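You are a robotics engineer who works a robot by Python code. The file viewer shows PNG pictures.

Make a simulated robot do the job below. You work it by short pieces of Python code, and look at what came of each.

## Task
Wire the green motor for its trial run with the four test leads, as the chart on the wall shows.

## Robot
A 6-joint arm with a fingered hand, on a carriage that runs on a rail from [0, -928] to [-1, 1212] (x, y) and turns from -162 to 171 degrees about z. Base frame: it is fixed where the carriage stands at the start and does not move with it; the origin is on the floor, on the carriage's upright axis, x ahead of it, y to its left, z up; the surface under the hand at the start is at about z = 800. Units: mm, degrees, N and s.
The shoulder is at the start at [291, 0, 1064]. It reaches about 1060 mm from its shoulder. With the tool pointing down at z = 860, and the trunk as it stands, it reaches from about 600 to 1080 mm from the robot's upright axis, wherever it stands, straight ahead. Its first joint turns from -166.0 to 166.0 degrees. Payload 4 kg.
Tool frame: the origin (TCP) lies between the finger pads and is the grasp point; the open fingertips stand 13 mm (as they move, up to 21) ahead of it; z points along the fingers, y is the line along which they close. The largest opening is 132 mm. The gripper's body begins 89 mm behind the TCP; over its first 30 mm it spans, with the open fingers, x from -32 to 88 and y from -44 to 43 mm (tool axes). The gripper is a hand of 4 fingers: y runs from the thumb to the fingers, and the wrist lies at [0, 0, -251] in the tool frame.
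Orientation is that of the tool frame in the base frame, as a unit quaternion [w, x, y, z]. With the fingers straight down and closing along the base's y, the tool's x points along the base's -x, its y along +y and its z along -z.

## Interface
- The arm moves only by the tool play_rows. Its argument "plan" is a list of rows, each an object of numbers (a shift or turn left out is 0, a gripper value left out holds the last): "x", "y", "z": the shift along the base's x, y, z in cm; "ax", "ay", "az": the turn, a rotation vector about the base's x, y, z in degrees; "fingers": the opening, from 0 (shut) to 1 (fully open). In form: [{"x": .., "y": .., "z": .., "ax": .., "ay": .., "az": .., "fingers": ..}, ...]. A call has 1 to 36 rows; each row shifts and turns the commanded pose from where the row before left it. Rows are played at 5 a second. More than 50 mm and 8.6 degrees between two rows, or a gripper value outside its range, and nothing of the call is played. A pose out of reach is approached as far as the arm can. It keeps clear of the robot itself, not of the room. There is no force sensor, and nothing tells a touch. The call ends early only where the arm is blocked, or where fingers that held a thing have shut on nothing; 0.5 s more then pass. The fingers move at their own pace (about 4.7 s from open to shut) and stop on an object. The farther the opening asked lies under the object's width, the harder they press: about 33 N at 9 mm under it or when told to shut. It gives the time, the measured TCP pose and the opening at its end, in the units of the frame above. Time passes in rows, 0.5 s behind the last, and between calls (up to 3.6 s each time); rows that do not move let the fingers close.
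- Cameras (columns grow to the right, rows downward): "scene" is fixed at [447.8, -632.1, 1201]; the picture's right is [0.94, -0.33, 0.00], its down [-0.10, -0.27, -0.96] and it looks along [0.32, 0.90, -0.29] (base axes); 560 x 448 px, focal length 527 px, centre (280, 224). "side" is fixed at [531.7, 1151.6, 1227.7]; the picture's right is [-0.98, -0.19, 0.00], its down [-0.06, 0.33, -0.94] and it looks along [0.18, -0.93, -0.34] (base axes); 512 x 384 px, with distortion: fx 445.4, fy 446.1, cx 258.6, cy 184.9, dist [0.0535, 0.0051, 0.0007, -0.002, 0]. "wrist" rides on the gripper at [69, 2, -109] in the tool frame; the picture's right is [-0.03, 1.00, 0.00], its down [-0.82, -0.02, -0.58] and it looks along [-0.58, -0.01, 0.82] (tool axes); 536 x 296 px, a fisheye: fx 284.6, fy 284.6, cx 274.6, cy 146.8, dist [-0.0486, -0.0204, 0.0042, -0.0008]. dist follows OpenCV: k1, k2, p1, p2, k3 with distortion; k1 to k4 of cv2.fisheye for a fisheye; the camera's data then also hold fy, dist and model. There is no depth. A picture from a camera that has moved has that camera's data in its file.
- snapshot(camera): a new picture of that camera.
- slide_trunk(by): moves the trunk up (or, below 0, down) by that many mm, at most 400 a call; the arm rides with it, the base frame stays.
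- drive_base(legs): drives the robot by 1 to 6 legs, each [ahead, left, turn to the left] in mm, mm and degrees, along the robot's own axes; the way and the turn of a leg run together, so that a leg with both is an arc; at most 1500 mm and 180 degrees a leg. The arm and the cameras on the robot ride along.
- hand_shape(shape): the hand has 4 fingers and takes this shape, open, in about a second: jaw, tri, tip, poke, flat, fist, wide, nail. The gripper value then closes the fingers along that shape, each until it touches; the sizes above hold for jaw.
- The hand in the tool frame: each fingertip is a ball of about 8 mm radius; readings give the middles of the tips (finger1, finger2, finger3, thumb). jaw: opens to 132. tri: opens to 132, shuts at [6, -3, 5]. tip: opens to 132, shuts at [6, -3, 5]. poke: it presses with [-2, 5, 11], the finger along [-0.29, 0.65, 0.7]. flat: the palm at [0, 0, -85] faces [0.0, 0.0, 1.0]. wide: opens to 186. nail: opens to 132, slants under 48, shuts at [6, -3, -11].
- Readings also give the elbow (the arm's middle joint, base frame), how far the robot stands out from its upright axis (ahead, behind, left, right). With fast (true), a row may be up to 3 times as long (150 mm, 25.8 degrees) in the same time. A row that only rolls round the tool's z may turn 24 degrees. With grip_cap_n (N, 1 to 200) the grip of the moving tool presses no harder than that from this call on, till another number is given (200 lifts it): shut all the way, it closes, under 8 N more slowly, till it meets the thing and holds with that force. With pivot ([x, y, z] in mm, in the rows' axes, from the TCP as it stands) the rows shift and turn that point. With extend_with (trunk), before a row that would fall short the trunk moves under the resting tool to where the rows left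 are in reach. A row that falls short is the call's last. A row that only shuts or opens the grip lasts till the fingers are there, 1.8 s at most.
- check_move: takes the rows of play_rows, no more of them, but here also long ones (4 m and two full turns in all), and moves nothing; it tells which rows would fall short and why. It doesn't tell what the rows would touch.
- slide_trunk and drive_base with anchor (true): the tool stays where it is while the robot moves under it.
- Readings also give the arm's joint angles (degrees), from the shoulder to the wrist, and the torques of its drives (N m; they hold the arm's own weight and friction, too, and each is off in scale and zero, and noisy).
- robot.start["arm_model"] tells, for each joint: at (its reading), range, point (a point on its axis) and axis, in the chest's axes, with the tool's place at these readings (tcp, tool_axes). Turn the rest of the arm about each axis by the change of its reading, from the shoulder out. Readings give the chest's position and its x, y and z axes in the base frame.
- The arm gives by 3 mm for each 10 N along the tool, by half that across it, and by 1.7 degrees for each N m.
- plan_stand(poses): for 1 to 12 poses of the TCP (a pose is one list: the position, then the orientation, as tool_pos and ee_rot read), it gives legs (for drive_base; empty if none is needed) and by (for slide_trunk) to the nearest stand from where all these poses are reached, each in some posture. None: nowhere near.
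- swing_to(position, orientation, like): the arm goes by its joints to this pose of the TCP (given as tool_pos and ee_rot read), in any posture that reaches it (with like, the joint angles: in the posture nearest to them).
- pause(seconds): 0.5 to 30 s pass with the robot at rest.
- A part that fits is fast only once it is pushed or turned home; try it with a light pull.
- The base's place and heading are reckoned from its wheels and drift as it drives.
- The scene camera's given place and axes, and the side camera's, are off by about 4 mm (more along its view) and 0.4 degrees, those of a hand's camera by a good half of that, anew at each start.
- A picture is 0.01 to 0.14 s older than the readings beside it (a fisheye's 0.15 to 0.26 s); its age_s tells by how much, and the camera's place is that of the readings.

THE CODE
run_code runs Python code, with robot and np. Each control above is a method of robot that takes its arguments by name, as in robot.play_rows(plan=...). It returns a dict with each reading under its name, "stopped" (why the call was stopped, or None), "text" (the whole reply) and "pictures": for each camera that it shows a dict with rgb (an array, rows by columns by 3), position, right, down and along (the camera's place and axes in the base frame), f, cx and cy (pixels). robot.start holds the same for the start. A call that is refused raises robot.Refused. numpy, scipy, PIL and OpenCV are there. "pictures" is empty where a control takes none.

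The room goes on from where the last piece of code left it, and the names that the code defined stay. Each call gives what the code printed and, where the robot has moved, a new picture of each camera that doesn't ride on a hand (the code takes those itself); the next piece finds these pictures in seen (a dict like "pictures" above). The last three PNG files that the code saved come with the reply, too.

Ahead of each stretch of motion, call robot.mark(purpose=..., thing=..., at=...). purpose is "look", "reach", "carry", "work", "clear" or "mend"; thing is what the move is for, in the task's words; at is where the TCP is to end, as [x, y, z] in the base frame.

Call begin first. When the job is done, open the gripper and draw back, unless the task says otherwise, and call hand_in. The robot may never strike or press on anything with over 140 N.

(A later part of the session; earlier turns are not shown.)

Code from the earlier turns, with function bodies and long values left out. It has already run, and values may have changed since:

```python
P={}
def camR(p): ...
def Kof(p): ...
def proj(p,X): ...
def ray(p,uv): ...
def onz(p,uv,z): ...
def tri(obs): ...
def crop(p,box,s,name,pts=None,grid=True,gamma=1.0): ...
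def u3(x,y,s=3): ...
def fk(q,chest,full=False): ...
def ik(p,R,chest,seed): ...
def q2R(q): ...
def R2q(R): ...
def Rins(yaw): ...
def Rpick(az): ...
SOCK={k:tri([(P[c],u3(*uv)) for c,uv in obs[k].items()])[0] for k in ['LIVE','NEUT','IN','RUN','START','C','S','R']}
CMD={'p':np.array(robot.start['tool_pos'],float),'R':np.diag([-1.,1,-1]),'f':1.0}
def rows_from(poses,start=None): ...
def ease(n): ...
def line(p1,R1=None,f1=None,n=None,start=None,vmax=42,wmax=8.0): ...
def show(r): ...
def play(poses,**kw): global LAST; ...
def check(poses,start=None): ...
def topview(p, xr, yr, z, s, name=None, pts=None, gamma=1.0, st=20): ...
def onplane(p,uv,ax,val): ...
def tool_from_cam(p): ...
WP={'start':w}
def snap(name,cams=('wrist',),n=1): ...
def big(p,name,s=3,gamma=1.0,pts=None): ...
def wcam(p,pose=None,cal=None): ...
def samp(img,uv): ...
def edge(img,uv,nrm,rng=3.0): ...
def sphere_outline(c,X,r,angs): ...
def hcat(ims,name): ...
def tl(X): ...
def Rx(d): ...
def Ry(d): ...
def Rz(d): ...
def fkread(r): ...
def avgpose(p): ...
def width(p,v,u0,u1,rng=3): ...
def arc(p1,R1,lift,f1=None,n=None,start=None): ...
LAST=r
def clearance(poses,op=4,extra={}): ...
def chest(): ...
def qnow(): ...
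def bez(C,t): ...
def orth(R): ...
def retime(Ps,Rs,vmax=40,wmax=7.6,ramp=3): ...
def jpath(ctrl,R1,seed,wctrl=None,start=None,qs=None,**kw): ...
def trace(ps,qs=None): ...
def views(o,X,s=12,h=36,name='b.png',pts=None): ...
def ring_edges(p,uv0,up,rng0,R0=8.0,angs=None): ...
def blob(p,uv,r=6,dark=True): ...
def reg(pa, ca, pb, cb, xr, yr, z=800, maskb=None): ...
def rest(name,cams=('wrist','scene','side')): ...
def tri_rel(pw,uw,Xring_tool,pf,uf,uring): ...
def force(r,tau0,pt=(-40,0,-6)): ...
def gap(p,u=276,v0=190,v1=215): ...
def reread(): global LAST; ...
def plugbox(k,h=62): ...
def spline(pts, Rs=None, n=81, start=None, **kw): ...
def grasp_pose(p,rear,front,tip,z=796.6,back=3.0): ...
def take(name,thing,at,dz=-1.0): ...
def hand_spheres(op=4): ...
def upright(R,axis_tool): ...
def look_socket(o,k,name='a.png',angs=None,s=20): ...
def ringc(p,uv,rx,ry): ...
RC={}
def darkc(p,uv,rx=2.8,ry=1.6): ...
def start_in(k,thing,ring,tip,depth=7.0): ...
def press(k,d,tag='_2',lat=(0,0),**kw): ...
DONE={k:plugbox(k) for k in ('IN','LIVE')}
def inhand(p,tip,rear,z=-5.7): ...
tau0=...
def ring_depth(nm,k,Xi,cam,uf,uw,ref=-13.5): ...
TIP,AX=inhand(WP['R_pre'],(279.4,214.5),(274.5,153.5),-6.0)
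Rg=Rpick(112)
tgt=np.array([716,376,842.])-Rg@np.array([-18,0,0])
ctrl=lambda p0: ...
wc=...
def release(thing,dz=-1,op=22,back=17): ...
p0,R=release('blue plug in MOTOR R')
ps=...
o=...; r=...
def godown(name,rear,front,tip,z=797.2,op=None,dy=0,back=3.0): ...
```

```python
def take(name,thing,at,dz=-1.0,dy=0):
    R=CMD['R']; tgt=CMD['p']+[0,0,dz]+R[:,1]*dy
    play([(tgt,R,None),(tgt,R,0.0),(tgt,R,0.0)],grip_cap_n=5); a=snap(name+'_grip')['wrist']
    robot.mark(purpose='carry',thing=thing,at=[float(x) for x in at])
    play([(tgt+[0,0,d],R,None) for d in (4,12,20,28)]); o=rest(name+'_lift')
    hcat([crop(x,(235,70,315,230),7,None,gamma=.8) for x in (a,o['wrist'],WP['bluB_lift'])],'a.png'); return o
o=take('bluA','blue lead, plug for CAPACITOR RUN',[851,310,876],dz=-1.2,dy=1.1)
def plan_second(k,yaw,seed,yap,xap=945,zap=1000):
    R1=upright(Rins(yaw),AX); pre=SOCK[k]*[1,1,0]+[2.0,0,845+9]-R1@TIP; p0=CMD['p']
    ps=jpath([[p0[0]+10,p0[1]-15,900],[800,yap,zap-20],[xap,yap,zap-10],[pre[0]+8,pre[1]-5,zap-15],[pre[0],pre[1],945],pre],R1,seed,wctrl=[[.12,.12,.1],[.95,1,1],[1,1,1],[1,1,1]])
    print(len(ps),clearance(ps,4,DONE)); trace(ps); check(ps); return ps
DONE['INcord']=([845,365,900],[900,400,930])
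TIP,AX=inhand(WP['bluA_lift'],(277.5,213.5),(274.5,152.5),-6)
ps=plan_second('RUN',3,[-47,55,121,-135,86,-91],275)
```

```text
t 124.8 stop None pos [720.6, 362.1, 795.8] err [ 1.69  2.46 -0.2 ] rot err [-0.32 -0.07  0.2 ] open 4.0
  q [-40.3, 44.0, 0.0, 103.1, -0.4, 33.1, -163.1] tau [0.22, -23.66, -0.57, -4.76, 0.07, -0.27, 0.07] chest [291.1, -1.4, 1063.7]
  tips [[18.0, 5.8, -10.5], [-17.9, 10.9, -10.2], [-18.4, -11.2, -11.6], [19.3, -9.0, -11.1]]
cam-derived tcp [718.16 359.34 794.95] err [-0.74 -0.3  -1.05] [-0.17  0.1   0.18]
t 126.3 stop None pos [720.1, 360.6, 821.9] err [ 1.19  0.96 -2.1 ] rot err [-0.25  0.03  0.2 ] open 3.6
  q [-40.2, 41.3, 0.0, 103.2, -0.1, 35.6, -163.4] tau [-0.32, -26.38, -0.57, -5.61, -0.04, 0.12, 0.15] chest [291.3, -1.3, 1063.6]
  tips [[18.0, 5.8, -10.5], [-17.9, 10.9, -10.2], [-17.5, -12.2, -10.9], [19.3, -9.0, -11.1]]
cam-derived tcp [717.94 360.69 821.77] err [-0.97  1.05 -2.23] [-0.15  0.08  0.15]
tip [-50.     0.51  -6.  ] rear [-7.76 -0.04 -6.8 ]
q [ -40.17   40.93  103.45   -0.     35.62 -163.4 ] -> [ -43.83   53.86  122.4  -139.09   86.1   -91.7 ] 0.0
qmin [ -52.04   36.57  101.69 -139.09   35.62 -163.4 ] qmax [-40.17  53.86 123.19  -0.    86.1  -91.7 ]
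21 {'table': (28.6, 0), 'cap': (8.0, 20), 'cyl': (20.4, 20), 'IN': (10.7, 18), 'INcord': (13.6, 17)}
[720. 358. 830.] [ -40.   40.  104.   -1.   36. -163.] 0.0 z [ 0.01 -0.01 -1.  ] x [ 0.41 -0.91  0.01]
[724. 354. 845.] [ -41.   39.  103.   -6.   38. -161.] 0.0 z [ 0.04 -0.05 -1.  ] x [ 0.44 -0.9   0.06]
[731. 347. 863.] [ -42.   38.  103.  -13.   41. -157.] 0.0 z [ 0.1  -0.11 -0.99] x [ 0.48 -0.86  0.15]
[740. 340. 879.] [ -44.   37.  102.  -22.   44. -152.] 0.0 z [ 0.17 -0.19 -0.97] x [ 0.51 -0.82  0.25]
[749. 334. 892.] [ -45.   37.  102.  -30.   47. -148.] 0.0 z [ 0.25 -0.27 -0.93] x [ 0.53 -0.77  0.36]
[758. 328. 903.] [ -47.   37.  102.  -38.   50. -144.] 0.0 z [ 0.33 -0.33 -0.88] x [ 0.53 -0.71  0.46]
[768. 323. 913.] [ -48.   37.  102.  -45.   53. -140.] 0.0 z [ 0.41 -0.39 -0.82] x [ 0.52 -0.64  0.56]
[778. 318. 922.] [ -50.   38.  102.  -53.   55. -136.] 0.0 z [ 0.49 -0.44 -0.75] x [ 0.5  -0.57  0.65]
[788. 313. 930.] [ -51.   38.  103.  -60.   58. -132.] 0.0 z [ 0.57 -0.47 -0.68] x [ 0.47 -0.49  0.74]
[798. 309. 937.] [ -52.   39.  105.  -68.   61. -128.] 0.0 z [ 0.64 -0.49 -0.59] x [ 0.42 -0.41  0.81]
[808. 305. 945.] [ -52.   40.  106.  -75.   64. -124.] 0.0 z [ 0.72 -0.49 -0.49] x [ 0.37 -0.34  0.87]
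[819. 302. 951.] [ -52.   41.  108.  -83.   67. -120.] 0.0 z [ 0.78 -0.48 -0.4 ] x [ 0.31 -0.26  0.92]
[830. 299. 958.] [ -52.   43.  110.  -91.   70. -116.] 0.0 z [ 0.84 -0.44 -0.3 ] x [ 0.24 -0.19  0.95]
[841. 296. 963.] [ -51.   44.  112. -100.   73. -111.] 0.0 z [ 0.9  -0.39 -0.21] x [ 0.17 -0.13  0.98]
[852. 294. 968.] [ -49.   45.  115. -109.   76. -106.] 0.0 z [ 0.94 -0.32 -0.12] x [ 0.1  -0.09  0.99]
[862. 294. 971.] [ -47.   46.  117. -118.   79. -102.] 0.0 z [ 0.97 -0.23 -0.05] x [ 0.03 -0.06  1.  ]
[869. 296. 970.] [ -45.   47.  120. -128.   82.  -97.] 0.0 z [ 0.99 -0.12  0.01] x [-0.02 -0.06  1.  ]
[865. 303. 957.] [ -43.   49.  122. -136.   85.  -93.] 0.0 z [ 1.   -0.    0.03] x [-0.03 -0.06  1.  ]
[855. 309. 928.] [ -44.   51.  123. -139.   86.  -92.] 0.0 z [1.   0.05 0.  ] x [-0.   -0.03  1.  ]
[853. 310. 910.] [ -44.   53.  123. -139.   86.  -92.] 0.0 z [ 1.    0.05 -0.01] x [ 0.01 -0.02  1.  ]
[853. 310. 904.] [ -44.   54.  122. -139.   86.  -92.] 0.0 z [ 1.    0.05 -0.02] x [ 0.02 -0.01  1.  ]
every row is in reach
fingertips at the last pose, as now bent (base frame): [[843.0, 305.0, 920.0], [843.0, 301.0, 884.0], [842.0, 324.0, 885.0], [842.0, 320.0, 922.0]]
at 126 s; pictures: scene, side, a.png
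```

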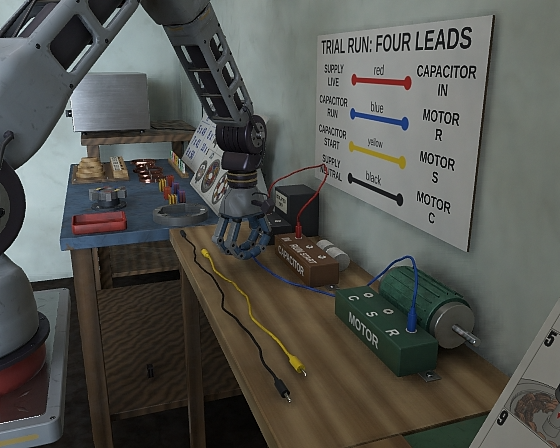

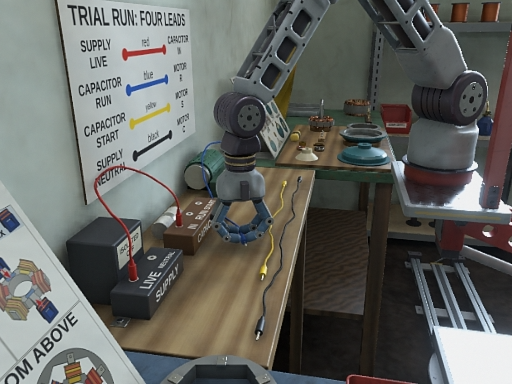

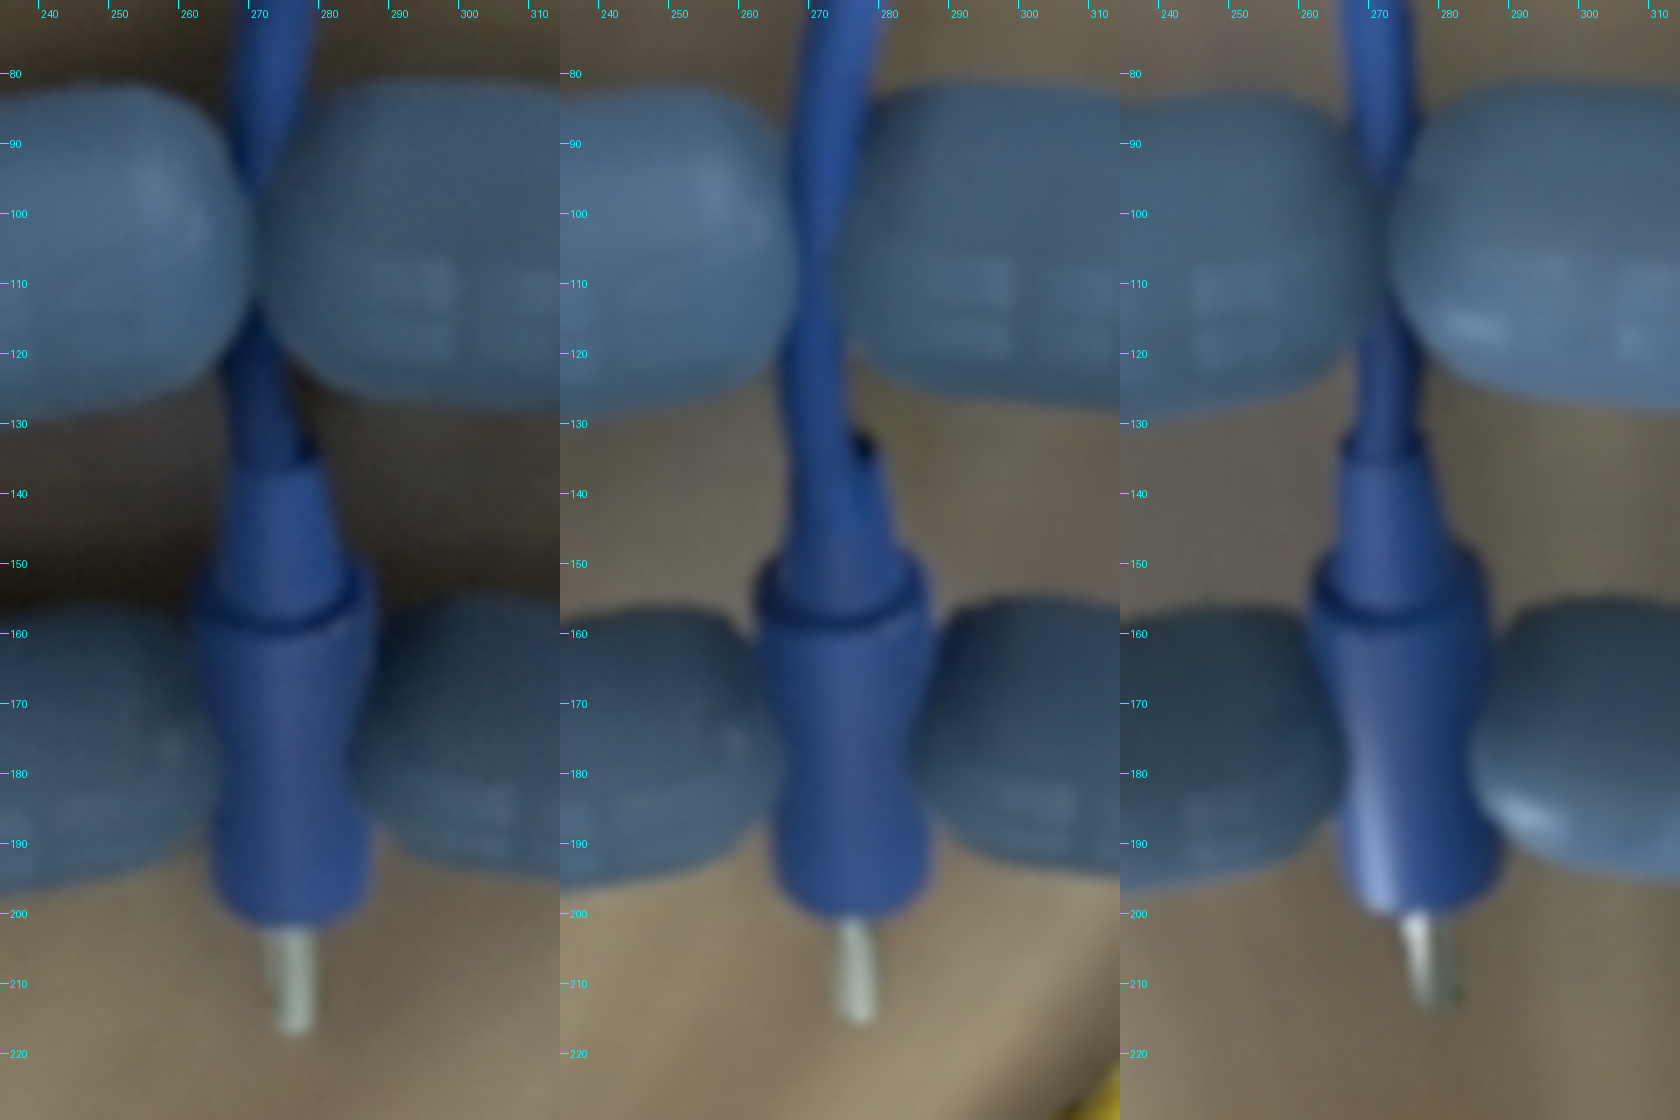

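```python
def carry(ps,k):
    global tau0
    play([(p,R,0.0) for p,R,_ in ps],grip_cap_n=18); o=rest(k+'_pre'); reread(); tau0=np.array(LAST['joint torques'])
    X=look_socket(o,k); big(o['wrist'],'b.png'); return X
Xi,Xh=carry(ps,'RUN')
```

```text
t 130.9 stop None pos [855.2, 311.1, 902.3] err [ 2.29  1.11 -1.58] rot err [ 0.02 -0.13  0.16] open 0.5
  q [-43.6, 54.2, 0.0, 122.2, -139.5, 86.4, -91.5] tau [-0.16, -26.56, 0.2, -2.44, -0.14, 1.14, 0.03] chest [291.3, -1.3, 1063.6]
  tips [[18.4, 5.5, -11.1], [-18.1, 10.0, -11.9], [-18.2, -11.2, -12.3], [18.7, -7.5, -9.8]]
cam-derived tcp [853.18 310.72 901.85] err [ 0.27  0.73 -2.04] [ 0.   -0.04  0.26]
ring by size [-58.99  -0.18  -5.96] by height [-59.01  -0.18  -5.94] [276.59 223.66] 0.05
at 132 s; pictures: scene, side, a.png, b.png
```

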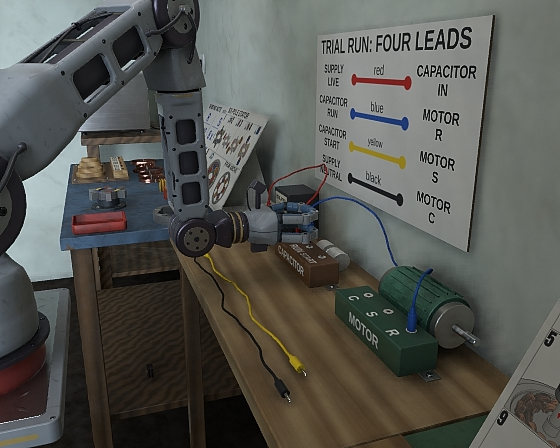

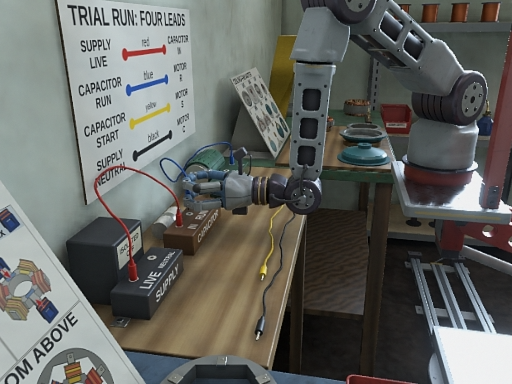

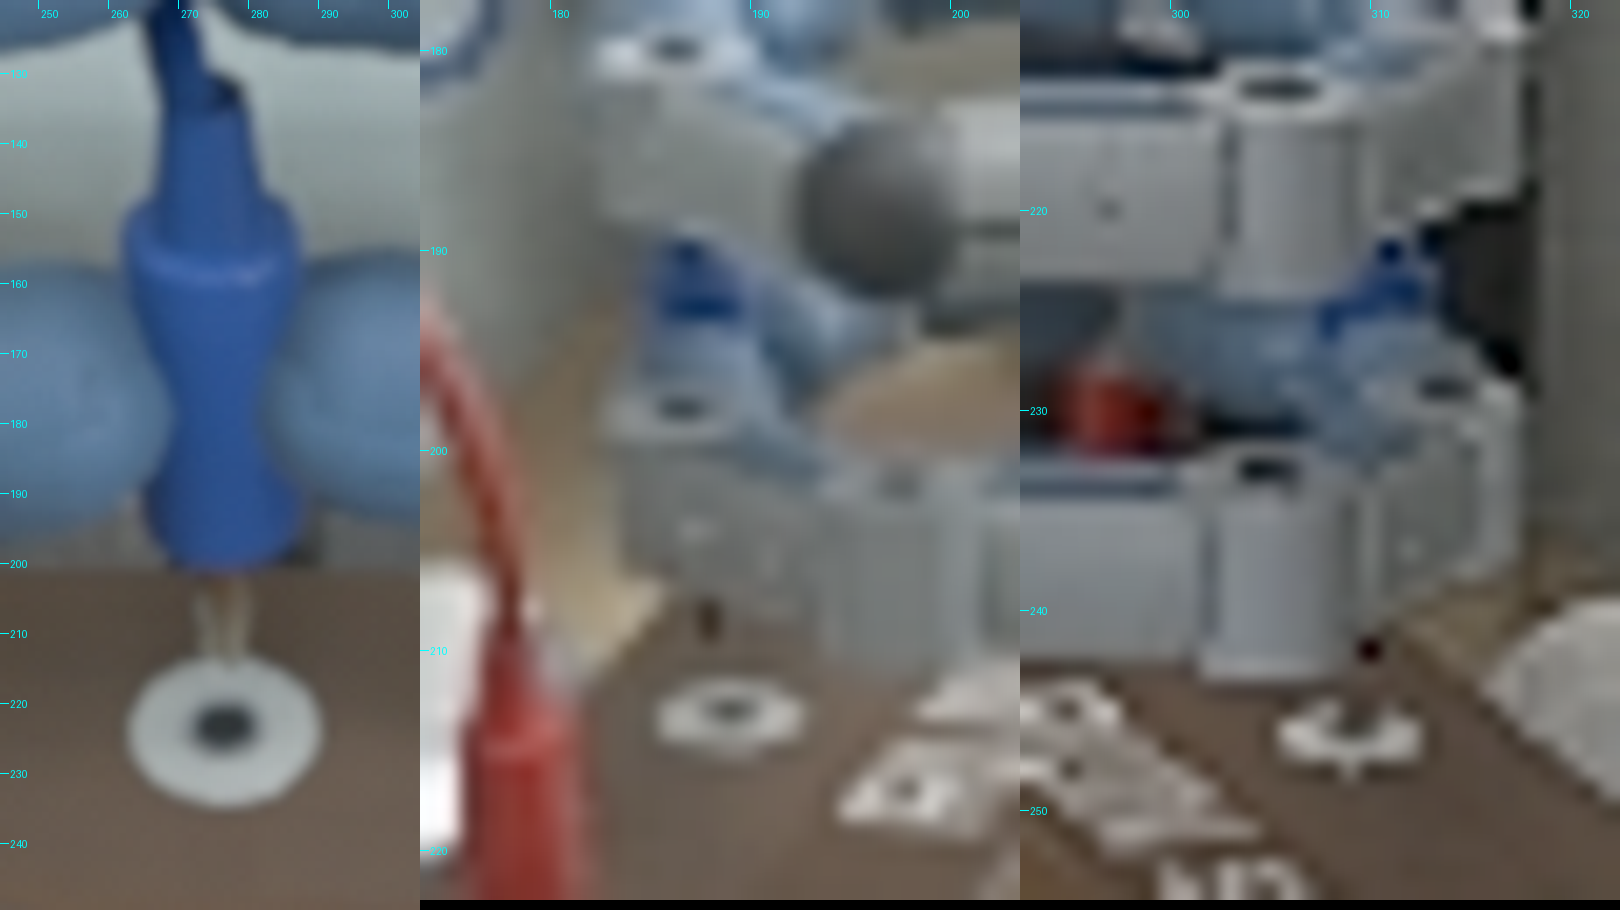

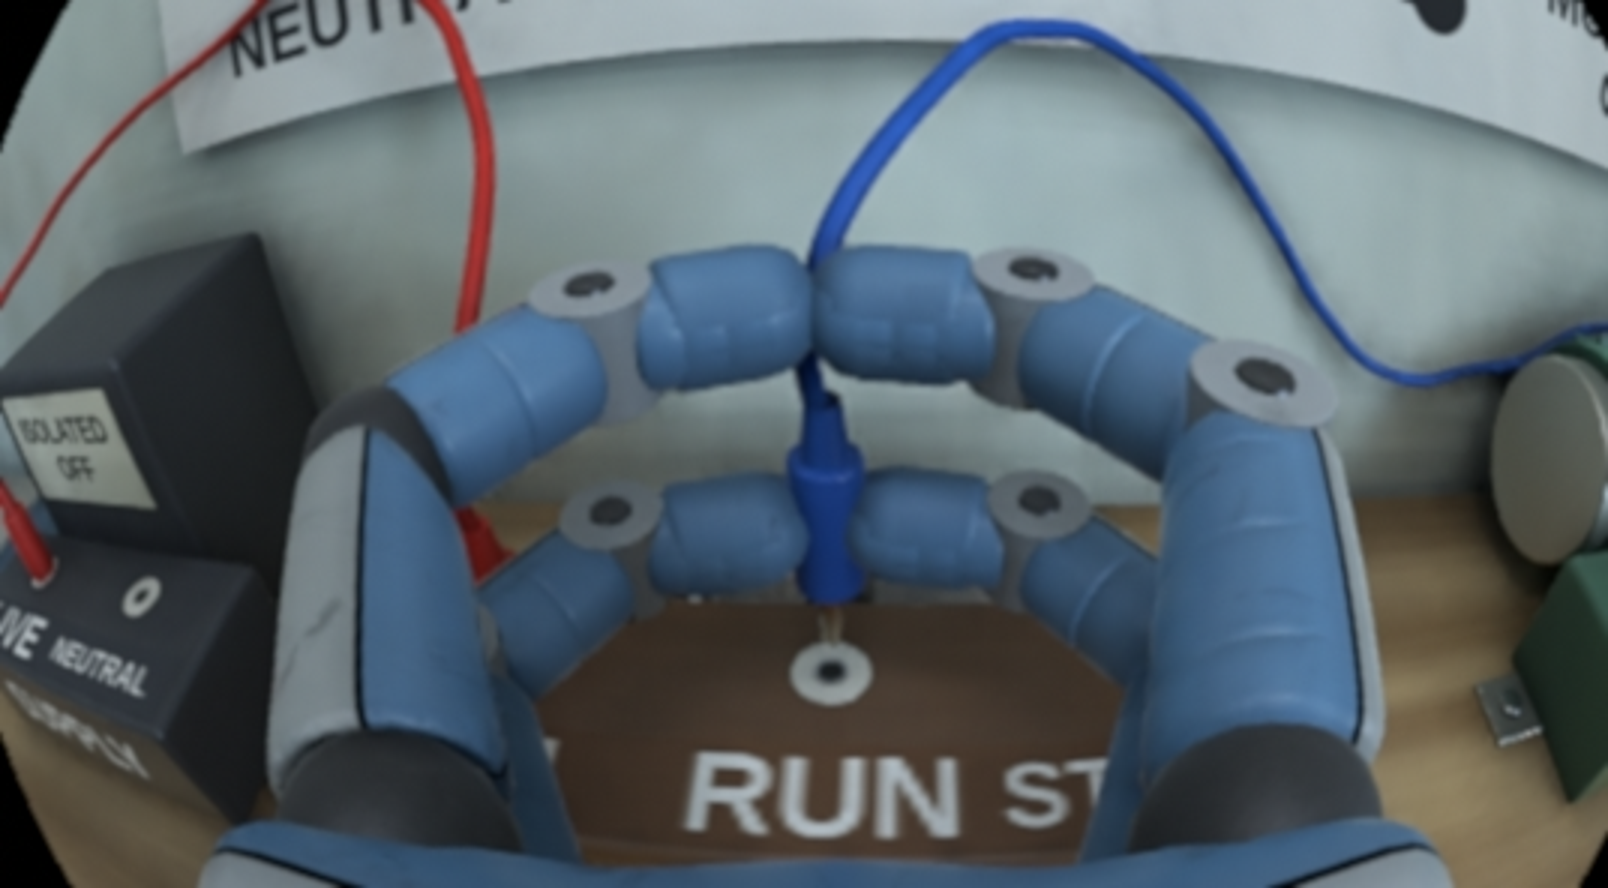

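```python
Xs=ring_depth('RUN_pre','RUN',Xi,'side',(186.6,197.9),(609,511));Xs2=ring_depth('RUN_pre','RUN',Xi,'scene',(313.6,229),(1039,502))
ring=(Xs+Xs2+Xi)/3; p=WP['RUN_pre']
t1=tri_rel(p,(276.4,213.5),ring,P['side'],(188.0,209.0),RC['side','RUN']);t2=tri_rel(p,(276.4,213.5),ring,P['scene'],(309.9,242.3),RC['scene','RUN']);print(ring,t1,t2)
tip=onplane(wcam(p),(276.4,214),2,(t1[0][2]+t2[0][2])/2*.8-6*.2);print(tip)
o=start_in('RUN','blue plug into CAPACITOR RUN',ring,tip)
```

```text
screw [186.65 197.66] [202.91 169.97] (array([-11.46, -32.41, -13.5 ]), [array([ 0. , -0.7]), array([0.1, 0.1])]) ring [-59.5   -0.19  -5.55]
screw [314.19 228.61] [346.03 166.39] (array([-10.16,  31.72, -13.5 ]), [array([ 0. , -2.2]), array([-0.3,  0.4])]) ring [-58.03  -0.16  -6.74]
[-58.84  -0.18  -6.08] (array([-49.54,  -0.07,  -5.18]), [array([ 0. , -1.6]), array([0.4, 0.3])]) (array([-50.21,  -0.04,  -5.05]), [array([ 0.1, -1. ]), array([-0.2,  0.2])])
[-51.22  -0.12  -5.29]
shift [-0.94  0.11 -0.  ] height 7.605089718013149
t 133.6 stop None pos [853.5, 312.9, 888.3] err [ 1.53  2.8  -0.98] rot err [ 0.03 -0.29  0.16] open 0.4
  q [-43.8, 56.3, 0.0, 121.4, -139.4, 87.4, -90.8] tau [-0.85, -24.37, 0.26, -1.85, 0.0, 0.47, 0.16] chest [291.2, -1.3, 1063.7]
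  tips [[18.4, 5.5, -11.1], [-17.2, 9.8, -11.5], [-18.2, -11.2, -12.3], [18.7, -7.5, -9.8]]
cam-derived tcp [852.97 310.48 888.01] err [ 1.    0.38 -1.27] [-0.02 -0.18  0.14]
F [ 3.39 -0.19 -0.13]
ring by size [-46.44   0.47  -3.82] by height [-44.39   0.5   -5.71] [277.28 206.27] 0.06
at 134 s; pictures: scene, side, a.png
```

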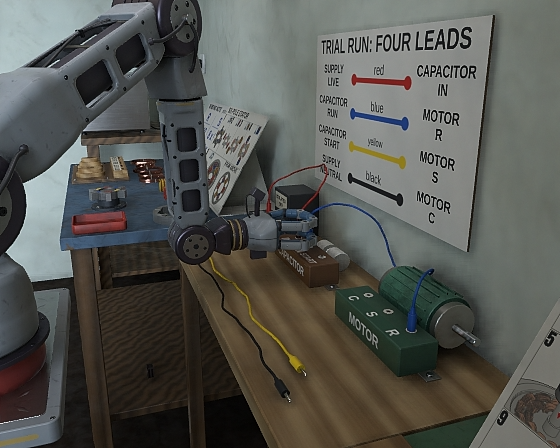

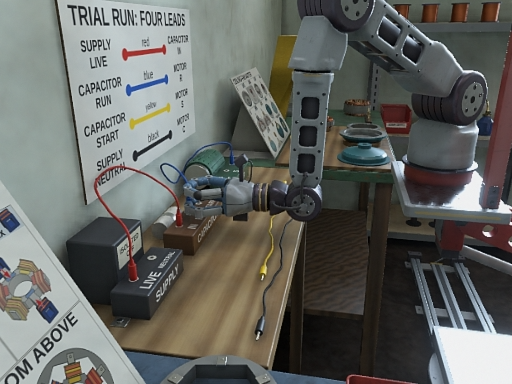

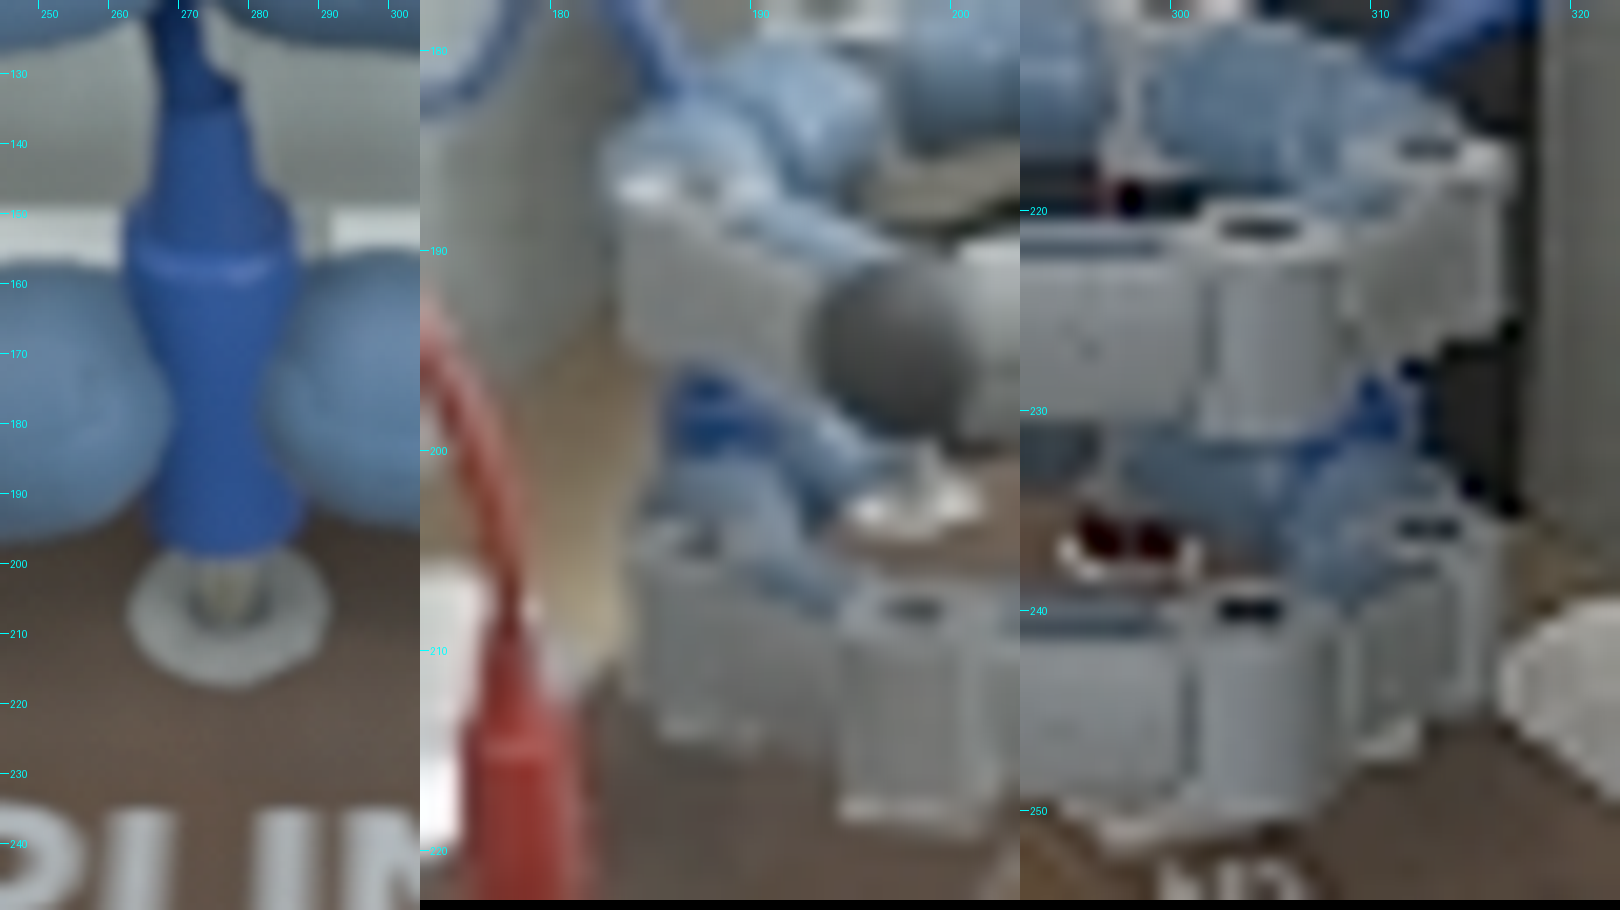

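```python
F=press('RUN',17,grip_cap_n=22)
```

```text
t 136.0 stop None pos [853.6, 312.9, 876.8] err [1.63 2.8  4.52] rot err [ 0.03 -0.46  0.16] open 0.1
  q [-43.8, 58.1, 0.0, 120.4, -139.4, 88.0, -90.2] tau [-1.04, -17.87, -0.78, -0.14, -0.45, -2.38, 0.17] chest [290.8, -1.5, 1063.8]
  tips [[18.4, 5.5, -11.1], [-17.2, 9.8, -11.5], [-18.2, -11.2, -12.3], [18.7, -7.5, -9.8]]
cam-derived tcp [852.42 310.79 873.98] err [0.44 0.69 1.7 ] [ 0.11 -0.31  0.28]
F [15.04  1.37 -0.72] edges [(198.1, 27.0), (201.6, 27.6)]
at 137 s; pictures: scene, side, a.png
```

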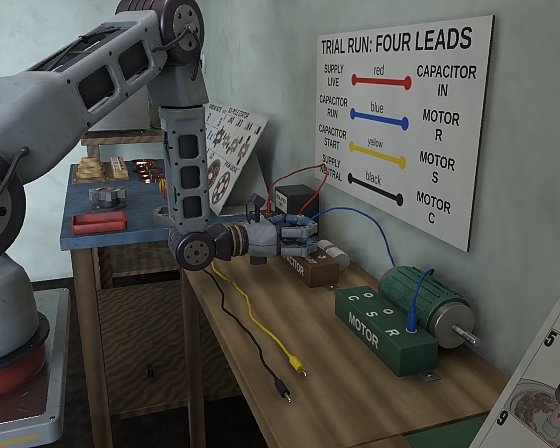

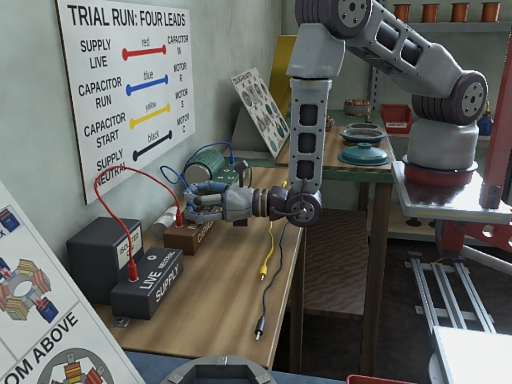

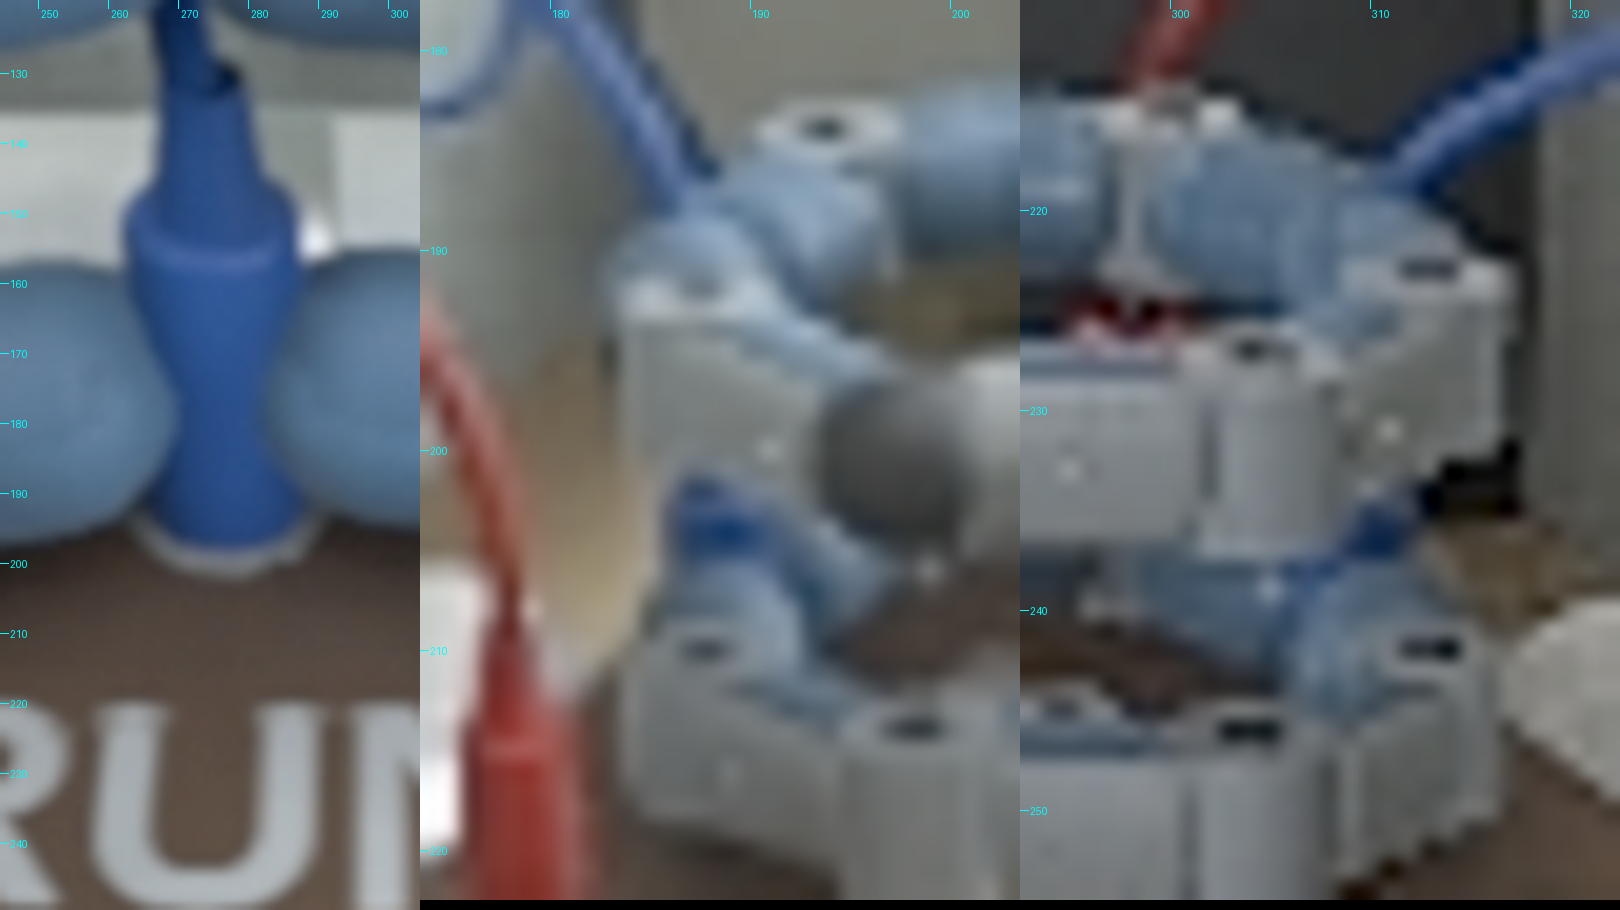

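```python
F=press('RUN',-7.0,'_3')
```

```text
t 137.4 stop None pos [853.2, 312.4, 877.3] err [ 1.23  2.3  -1.98] rot err [-0.06 -0.13  0.08] open 0.1
  q [-43.8, 57.8, 0.0, 120.7, -139.4, 87.8, -90.3] tau [-1.35, -27.91, -0.4, -3.05, 0.02, 1.87, 0.07] chest [291.3, -1.2, 1063.5]
  tips [[18.4, 5.5, -11.1], [-17.2, 9.8, -11.5], [-18.2, -11.2, -12.3], [18.7, -7.5, -9.8]]
cam-derived tcp [851.39 311.62 877.01] err [-0.58  1.52 -2.27] [-0.1   0.03  0.32]
F [-3.96 -0.73 -0.2 ] edges [(198.0, 28.8), (201.4, 29.0)]
at 138 s; pictures: scene, side, a.png
```

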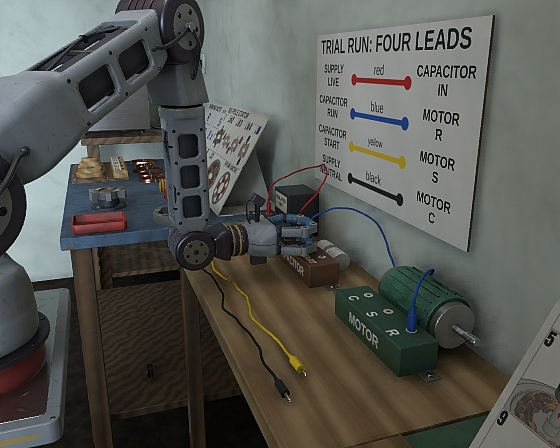

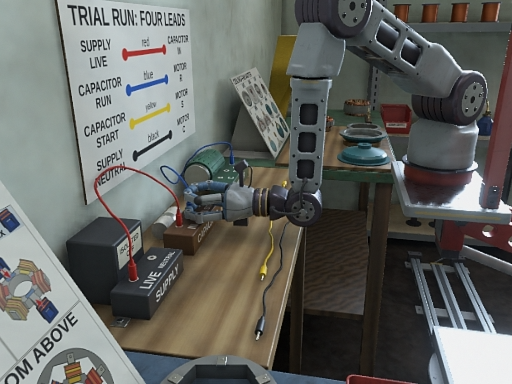

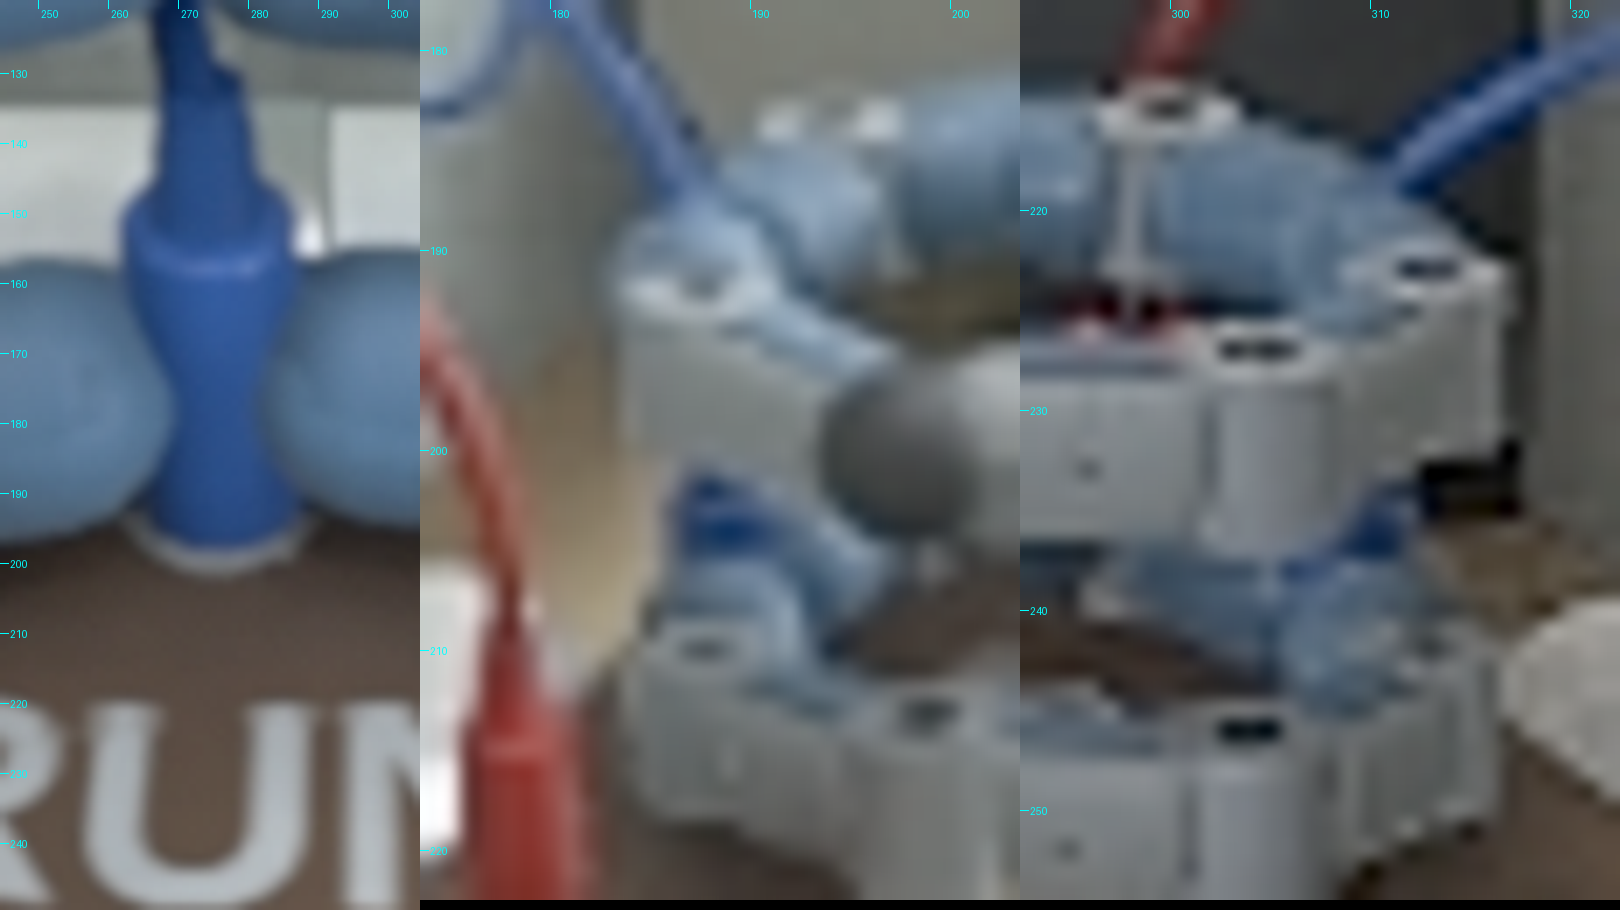

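```python
DONE['RUN']=plugbox('RUN')
def letgo(thing,dz=-1.5,op=22):
    R=CMD['R'];p0=CMD['p']+[0,0,dz]
    robot.mark(purpose='clear',thing=thing,at=(p0-R[:,2]*40).tolist())
    play([(p0,R,op/132),(p0,R,op/132)]); return p0,R
Rg=Rpick(92.5); tgt=np.array([656,447,842.])-Rg@np.array([-18,0,0])
mk=lambda p0,R:jpath([p0-R[:,2]*120+[0,0,25],[690,380,935],tgt+[0,0,65],tgt],Rg,[-50,45,100,0,40,-133],wctrl=[[0,0,0],[.7,.7,.7]])
ps=mk(CMD['p'],CMD['R']); print(len(ps),clearance(ps,22,DONE)); r=check(ps)
if 'every row is in reach' in r['text']:
    ps=mk(*letgo('blue plug in CAPACITOR RUN'))
    robot.mark(purpose='reach',thing='yellow lead, plug for CAPACITOR START',at=[tgt[0],tgt[1],797])
    r=play(ps); o=rest('yelA_pre'); p=o['wrist']; big(p,'b.png')
    topview(wcam(p,(p['cmd'][0],avgpose(p)[1])),(600,720),(370,520),803,7,'c.png',gamma=.8,st=10)
```

```text
q [ -43.81   57.27  121.19 -139.18   87.76  -90.27] -> [ -49.59   39.45  102.6    -0.     37.95 -132.91] 0.0
qmin [ -67.33   37.58  101.29 -139.18   37.95 -132.91] qmax [-43.81  57.27 130.28  -0.    87.76 -90.27]
23 {'table': (29.7, 0), 'cap': (5.5, 0), 'cyl': (26.9, 0), 'IN': (7.7, 0), 'INcord': (13.0, 0), 'RUN': (2.6, 0)}
every row is in reach
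fingertips at the last pose, as now bent (base frame): [[653.0, 413.0, 852.0], [647.0, 448.0, 852.0], [668.0, 449.0, 853.0], [666.0, 412.0, 851.0]]
t 138.7 stop None pos [852.9, 311.2, 877.1] err [ 0.93  1.1  -0.68] rot err [ 0.1  -0.05  0.24] open 19.2
  q [-43.8, 57.8, 0.0, 120.7, -139.4, 87.9, -90.2] tau [-0.73, -26.43, -0.15, -1.38, 0.02, 1.17, 0.14] chest [291.5, 0.3, 1063.3]
  tips [[18.1, 18.2, -11.3], [-18.3, 18.5, -11.3], [-18.6, -19.1, -11.2], [19.3, -20.3, -11.6]]
q [ -43.79   57.48  121.06 -139.2    87.82  -90.21] -> [ -49.57   39.46  102.58   -0.     37.96 -132.93] 0.0
qmin [ -67.32   37.6   101.25 -139.2    37.96 -132.93] qmax [-43.79  57.48 130.19  -0.    87.82 -90.21]
t 143.6 stop None pos [658.0, 430.7, 840.7] err [ 1.21  1.68 -1.3 ] rot err [ 0.   -0.16  0.18] open 22.6
  q [-49.7, 39.8, 0.0, 102.3, -0.2, 37.7, -132.8] tau [-0.7, -25.62, -0.38, -6.21, -0.12, 0.05, 0.15] chest [291.6, 0.2, 1063.3]
  tips [[18.1, 18.2, -11.3], [-18.3, 18.5, -11.3], [-18.6, -19.1, -11.2], [19.0, -19.0, -10.8]]
cam-derived tcp [658.27 429.97 840.89] err [ 1.49  0.95 -1.11] [ 0.08 -0.18  0.21]
at 144 s; pictures: scene, side, b.png, c.png
```

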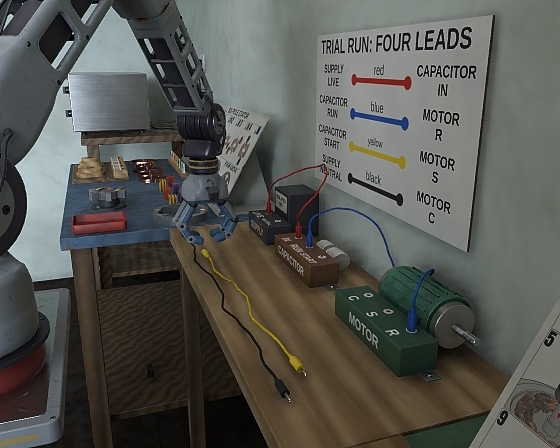

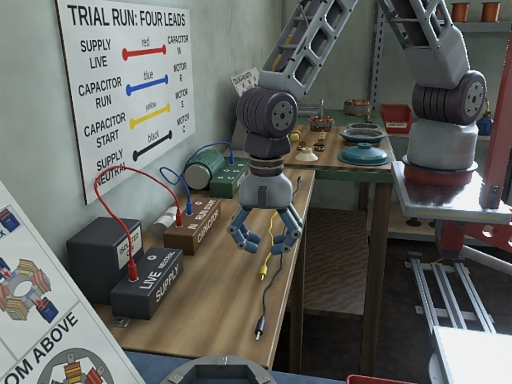

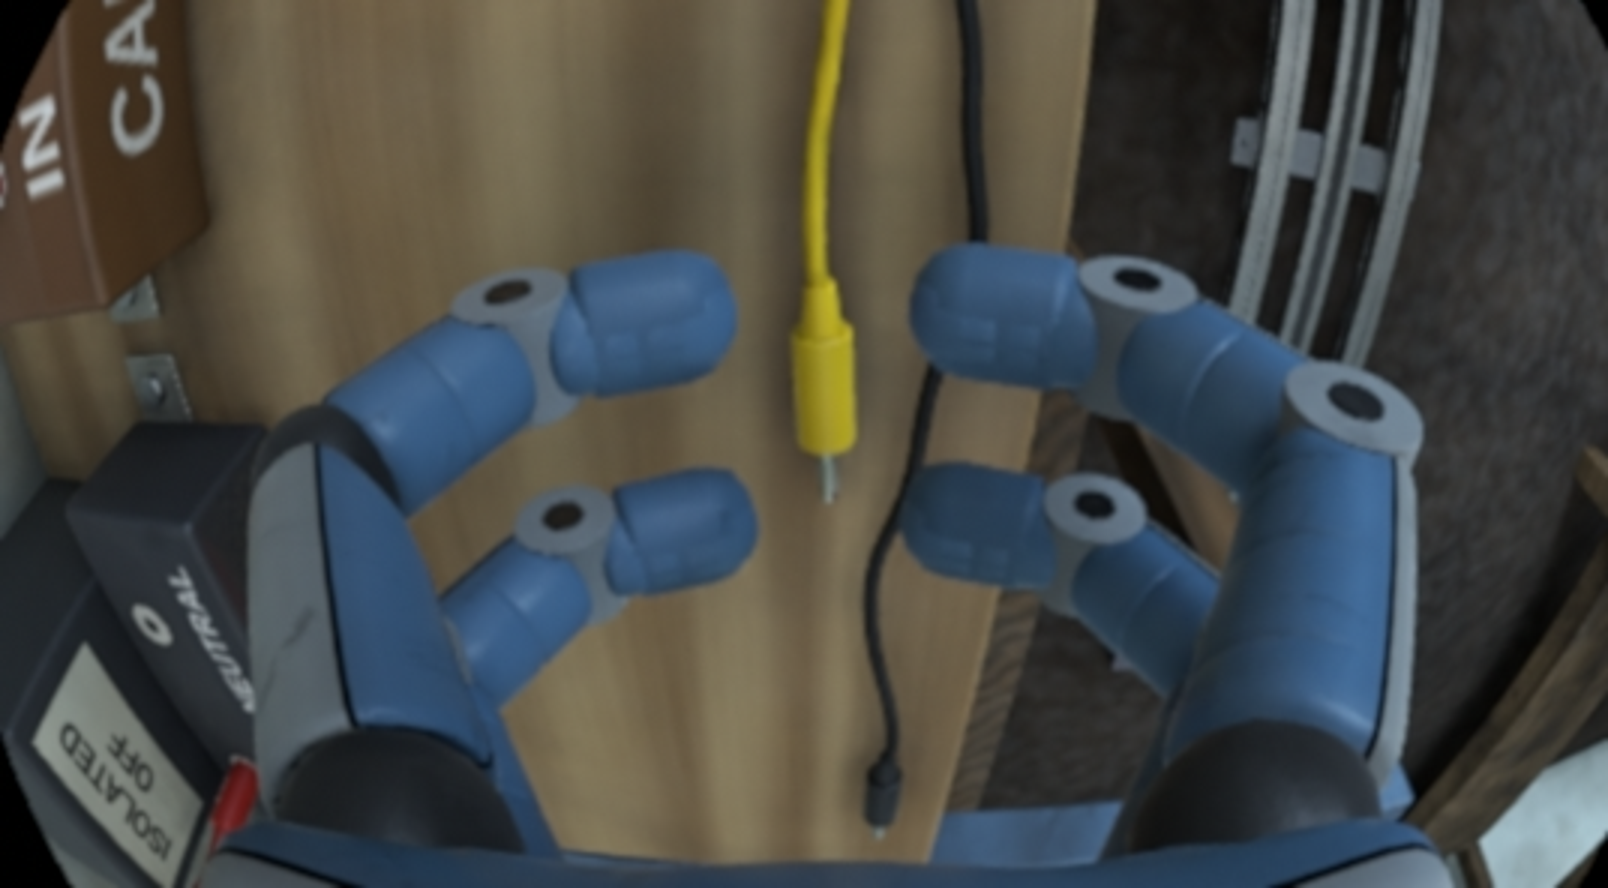

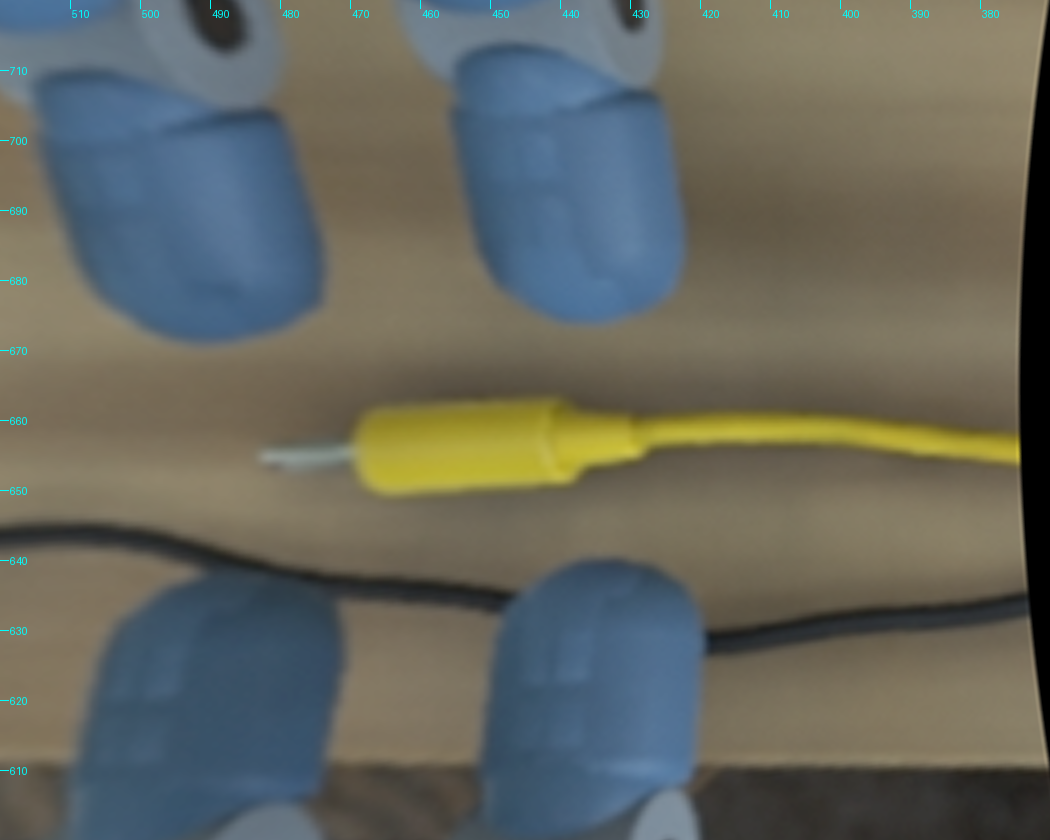

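```python
godown('yelA',(823,327),(827,446),(829,502),op=17,dy=-0.5,z=797.4)
```

```text
plug [656.88 437.22 805.6 ] [655.48 465.36 805.6 ] [654.7  480.57 805.6 ] az 92.88342814248409 tgt [657.24 430.32 797.4 ]
{'table': (-0.6, 6)}
t 145.4 stop None pos [658.8, 434.3, 797.2] err [ 1.06  3.96 -0.2 ] rot err [-0.08 -0.08 -0.21] open 16.5
  q [-49.8, 44.4, 0.0, 102.0, -0.2, 33.6, -132.8] tau [0.24, -26.02, -0.25, -4.69, -0.06, -0.13, -0.01] chest [291.5, 0.3, 1063.4]
  tips [[17.9, 16.0, -11.1], [-18.3, 16.2, -11.3], [-18.0, -16.3, -10.8], [19.2, -17.2, -10.7]]
cam-derived tcp [658.56 431.16 796.69] err [ 0.82  0.81 -0.71] [ 0.07 -0.21 -0.11]
F [-0.86  0.49 -0.9 ]
at 146 s; pictures: scene, side, a.png
```

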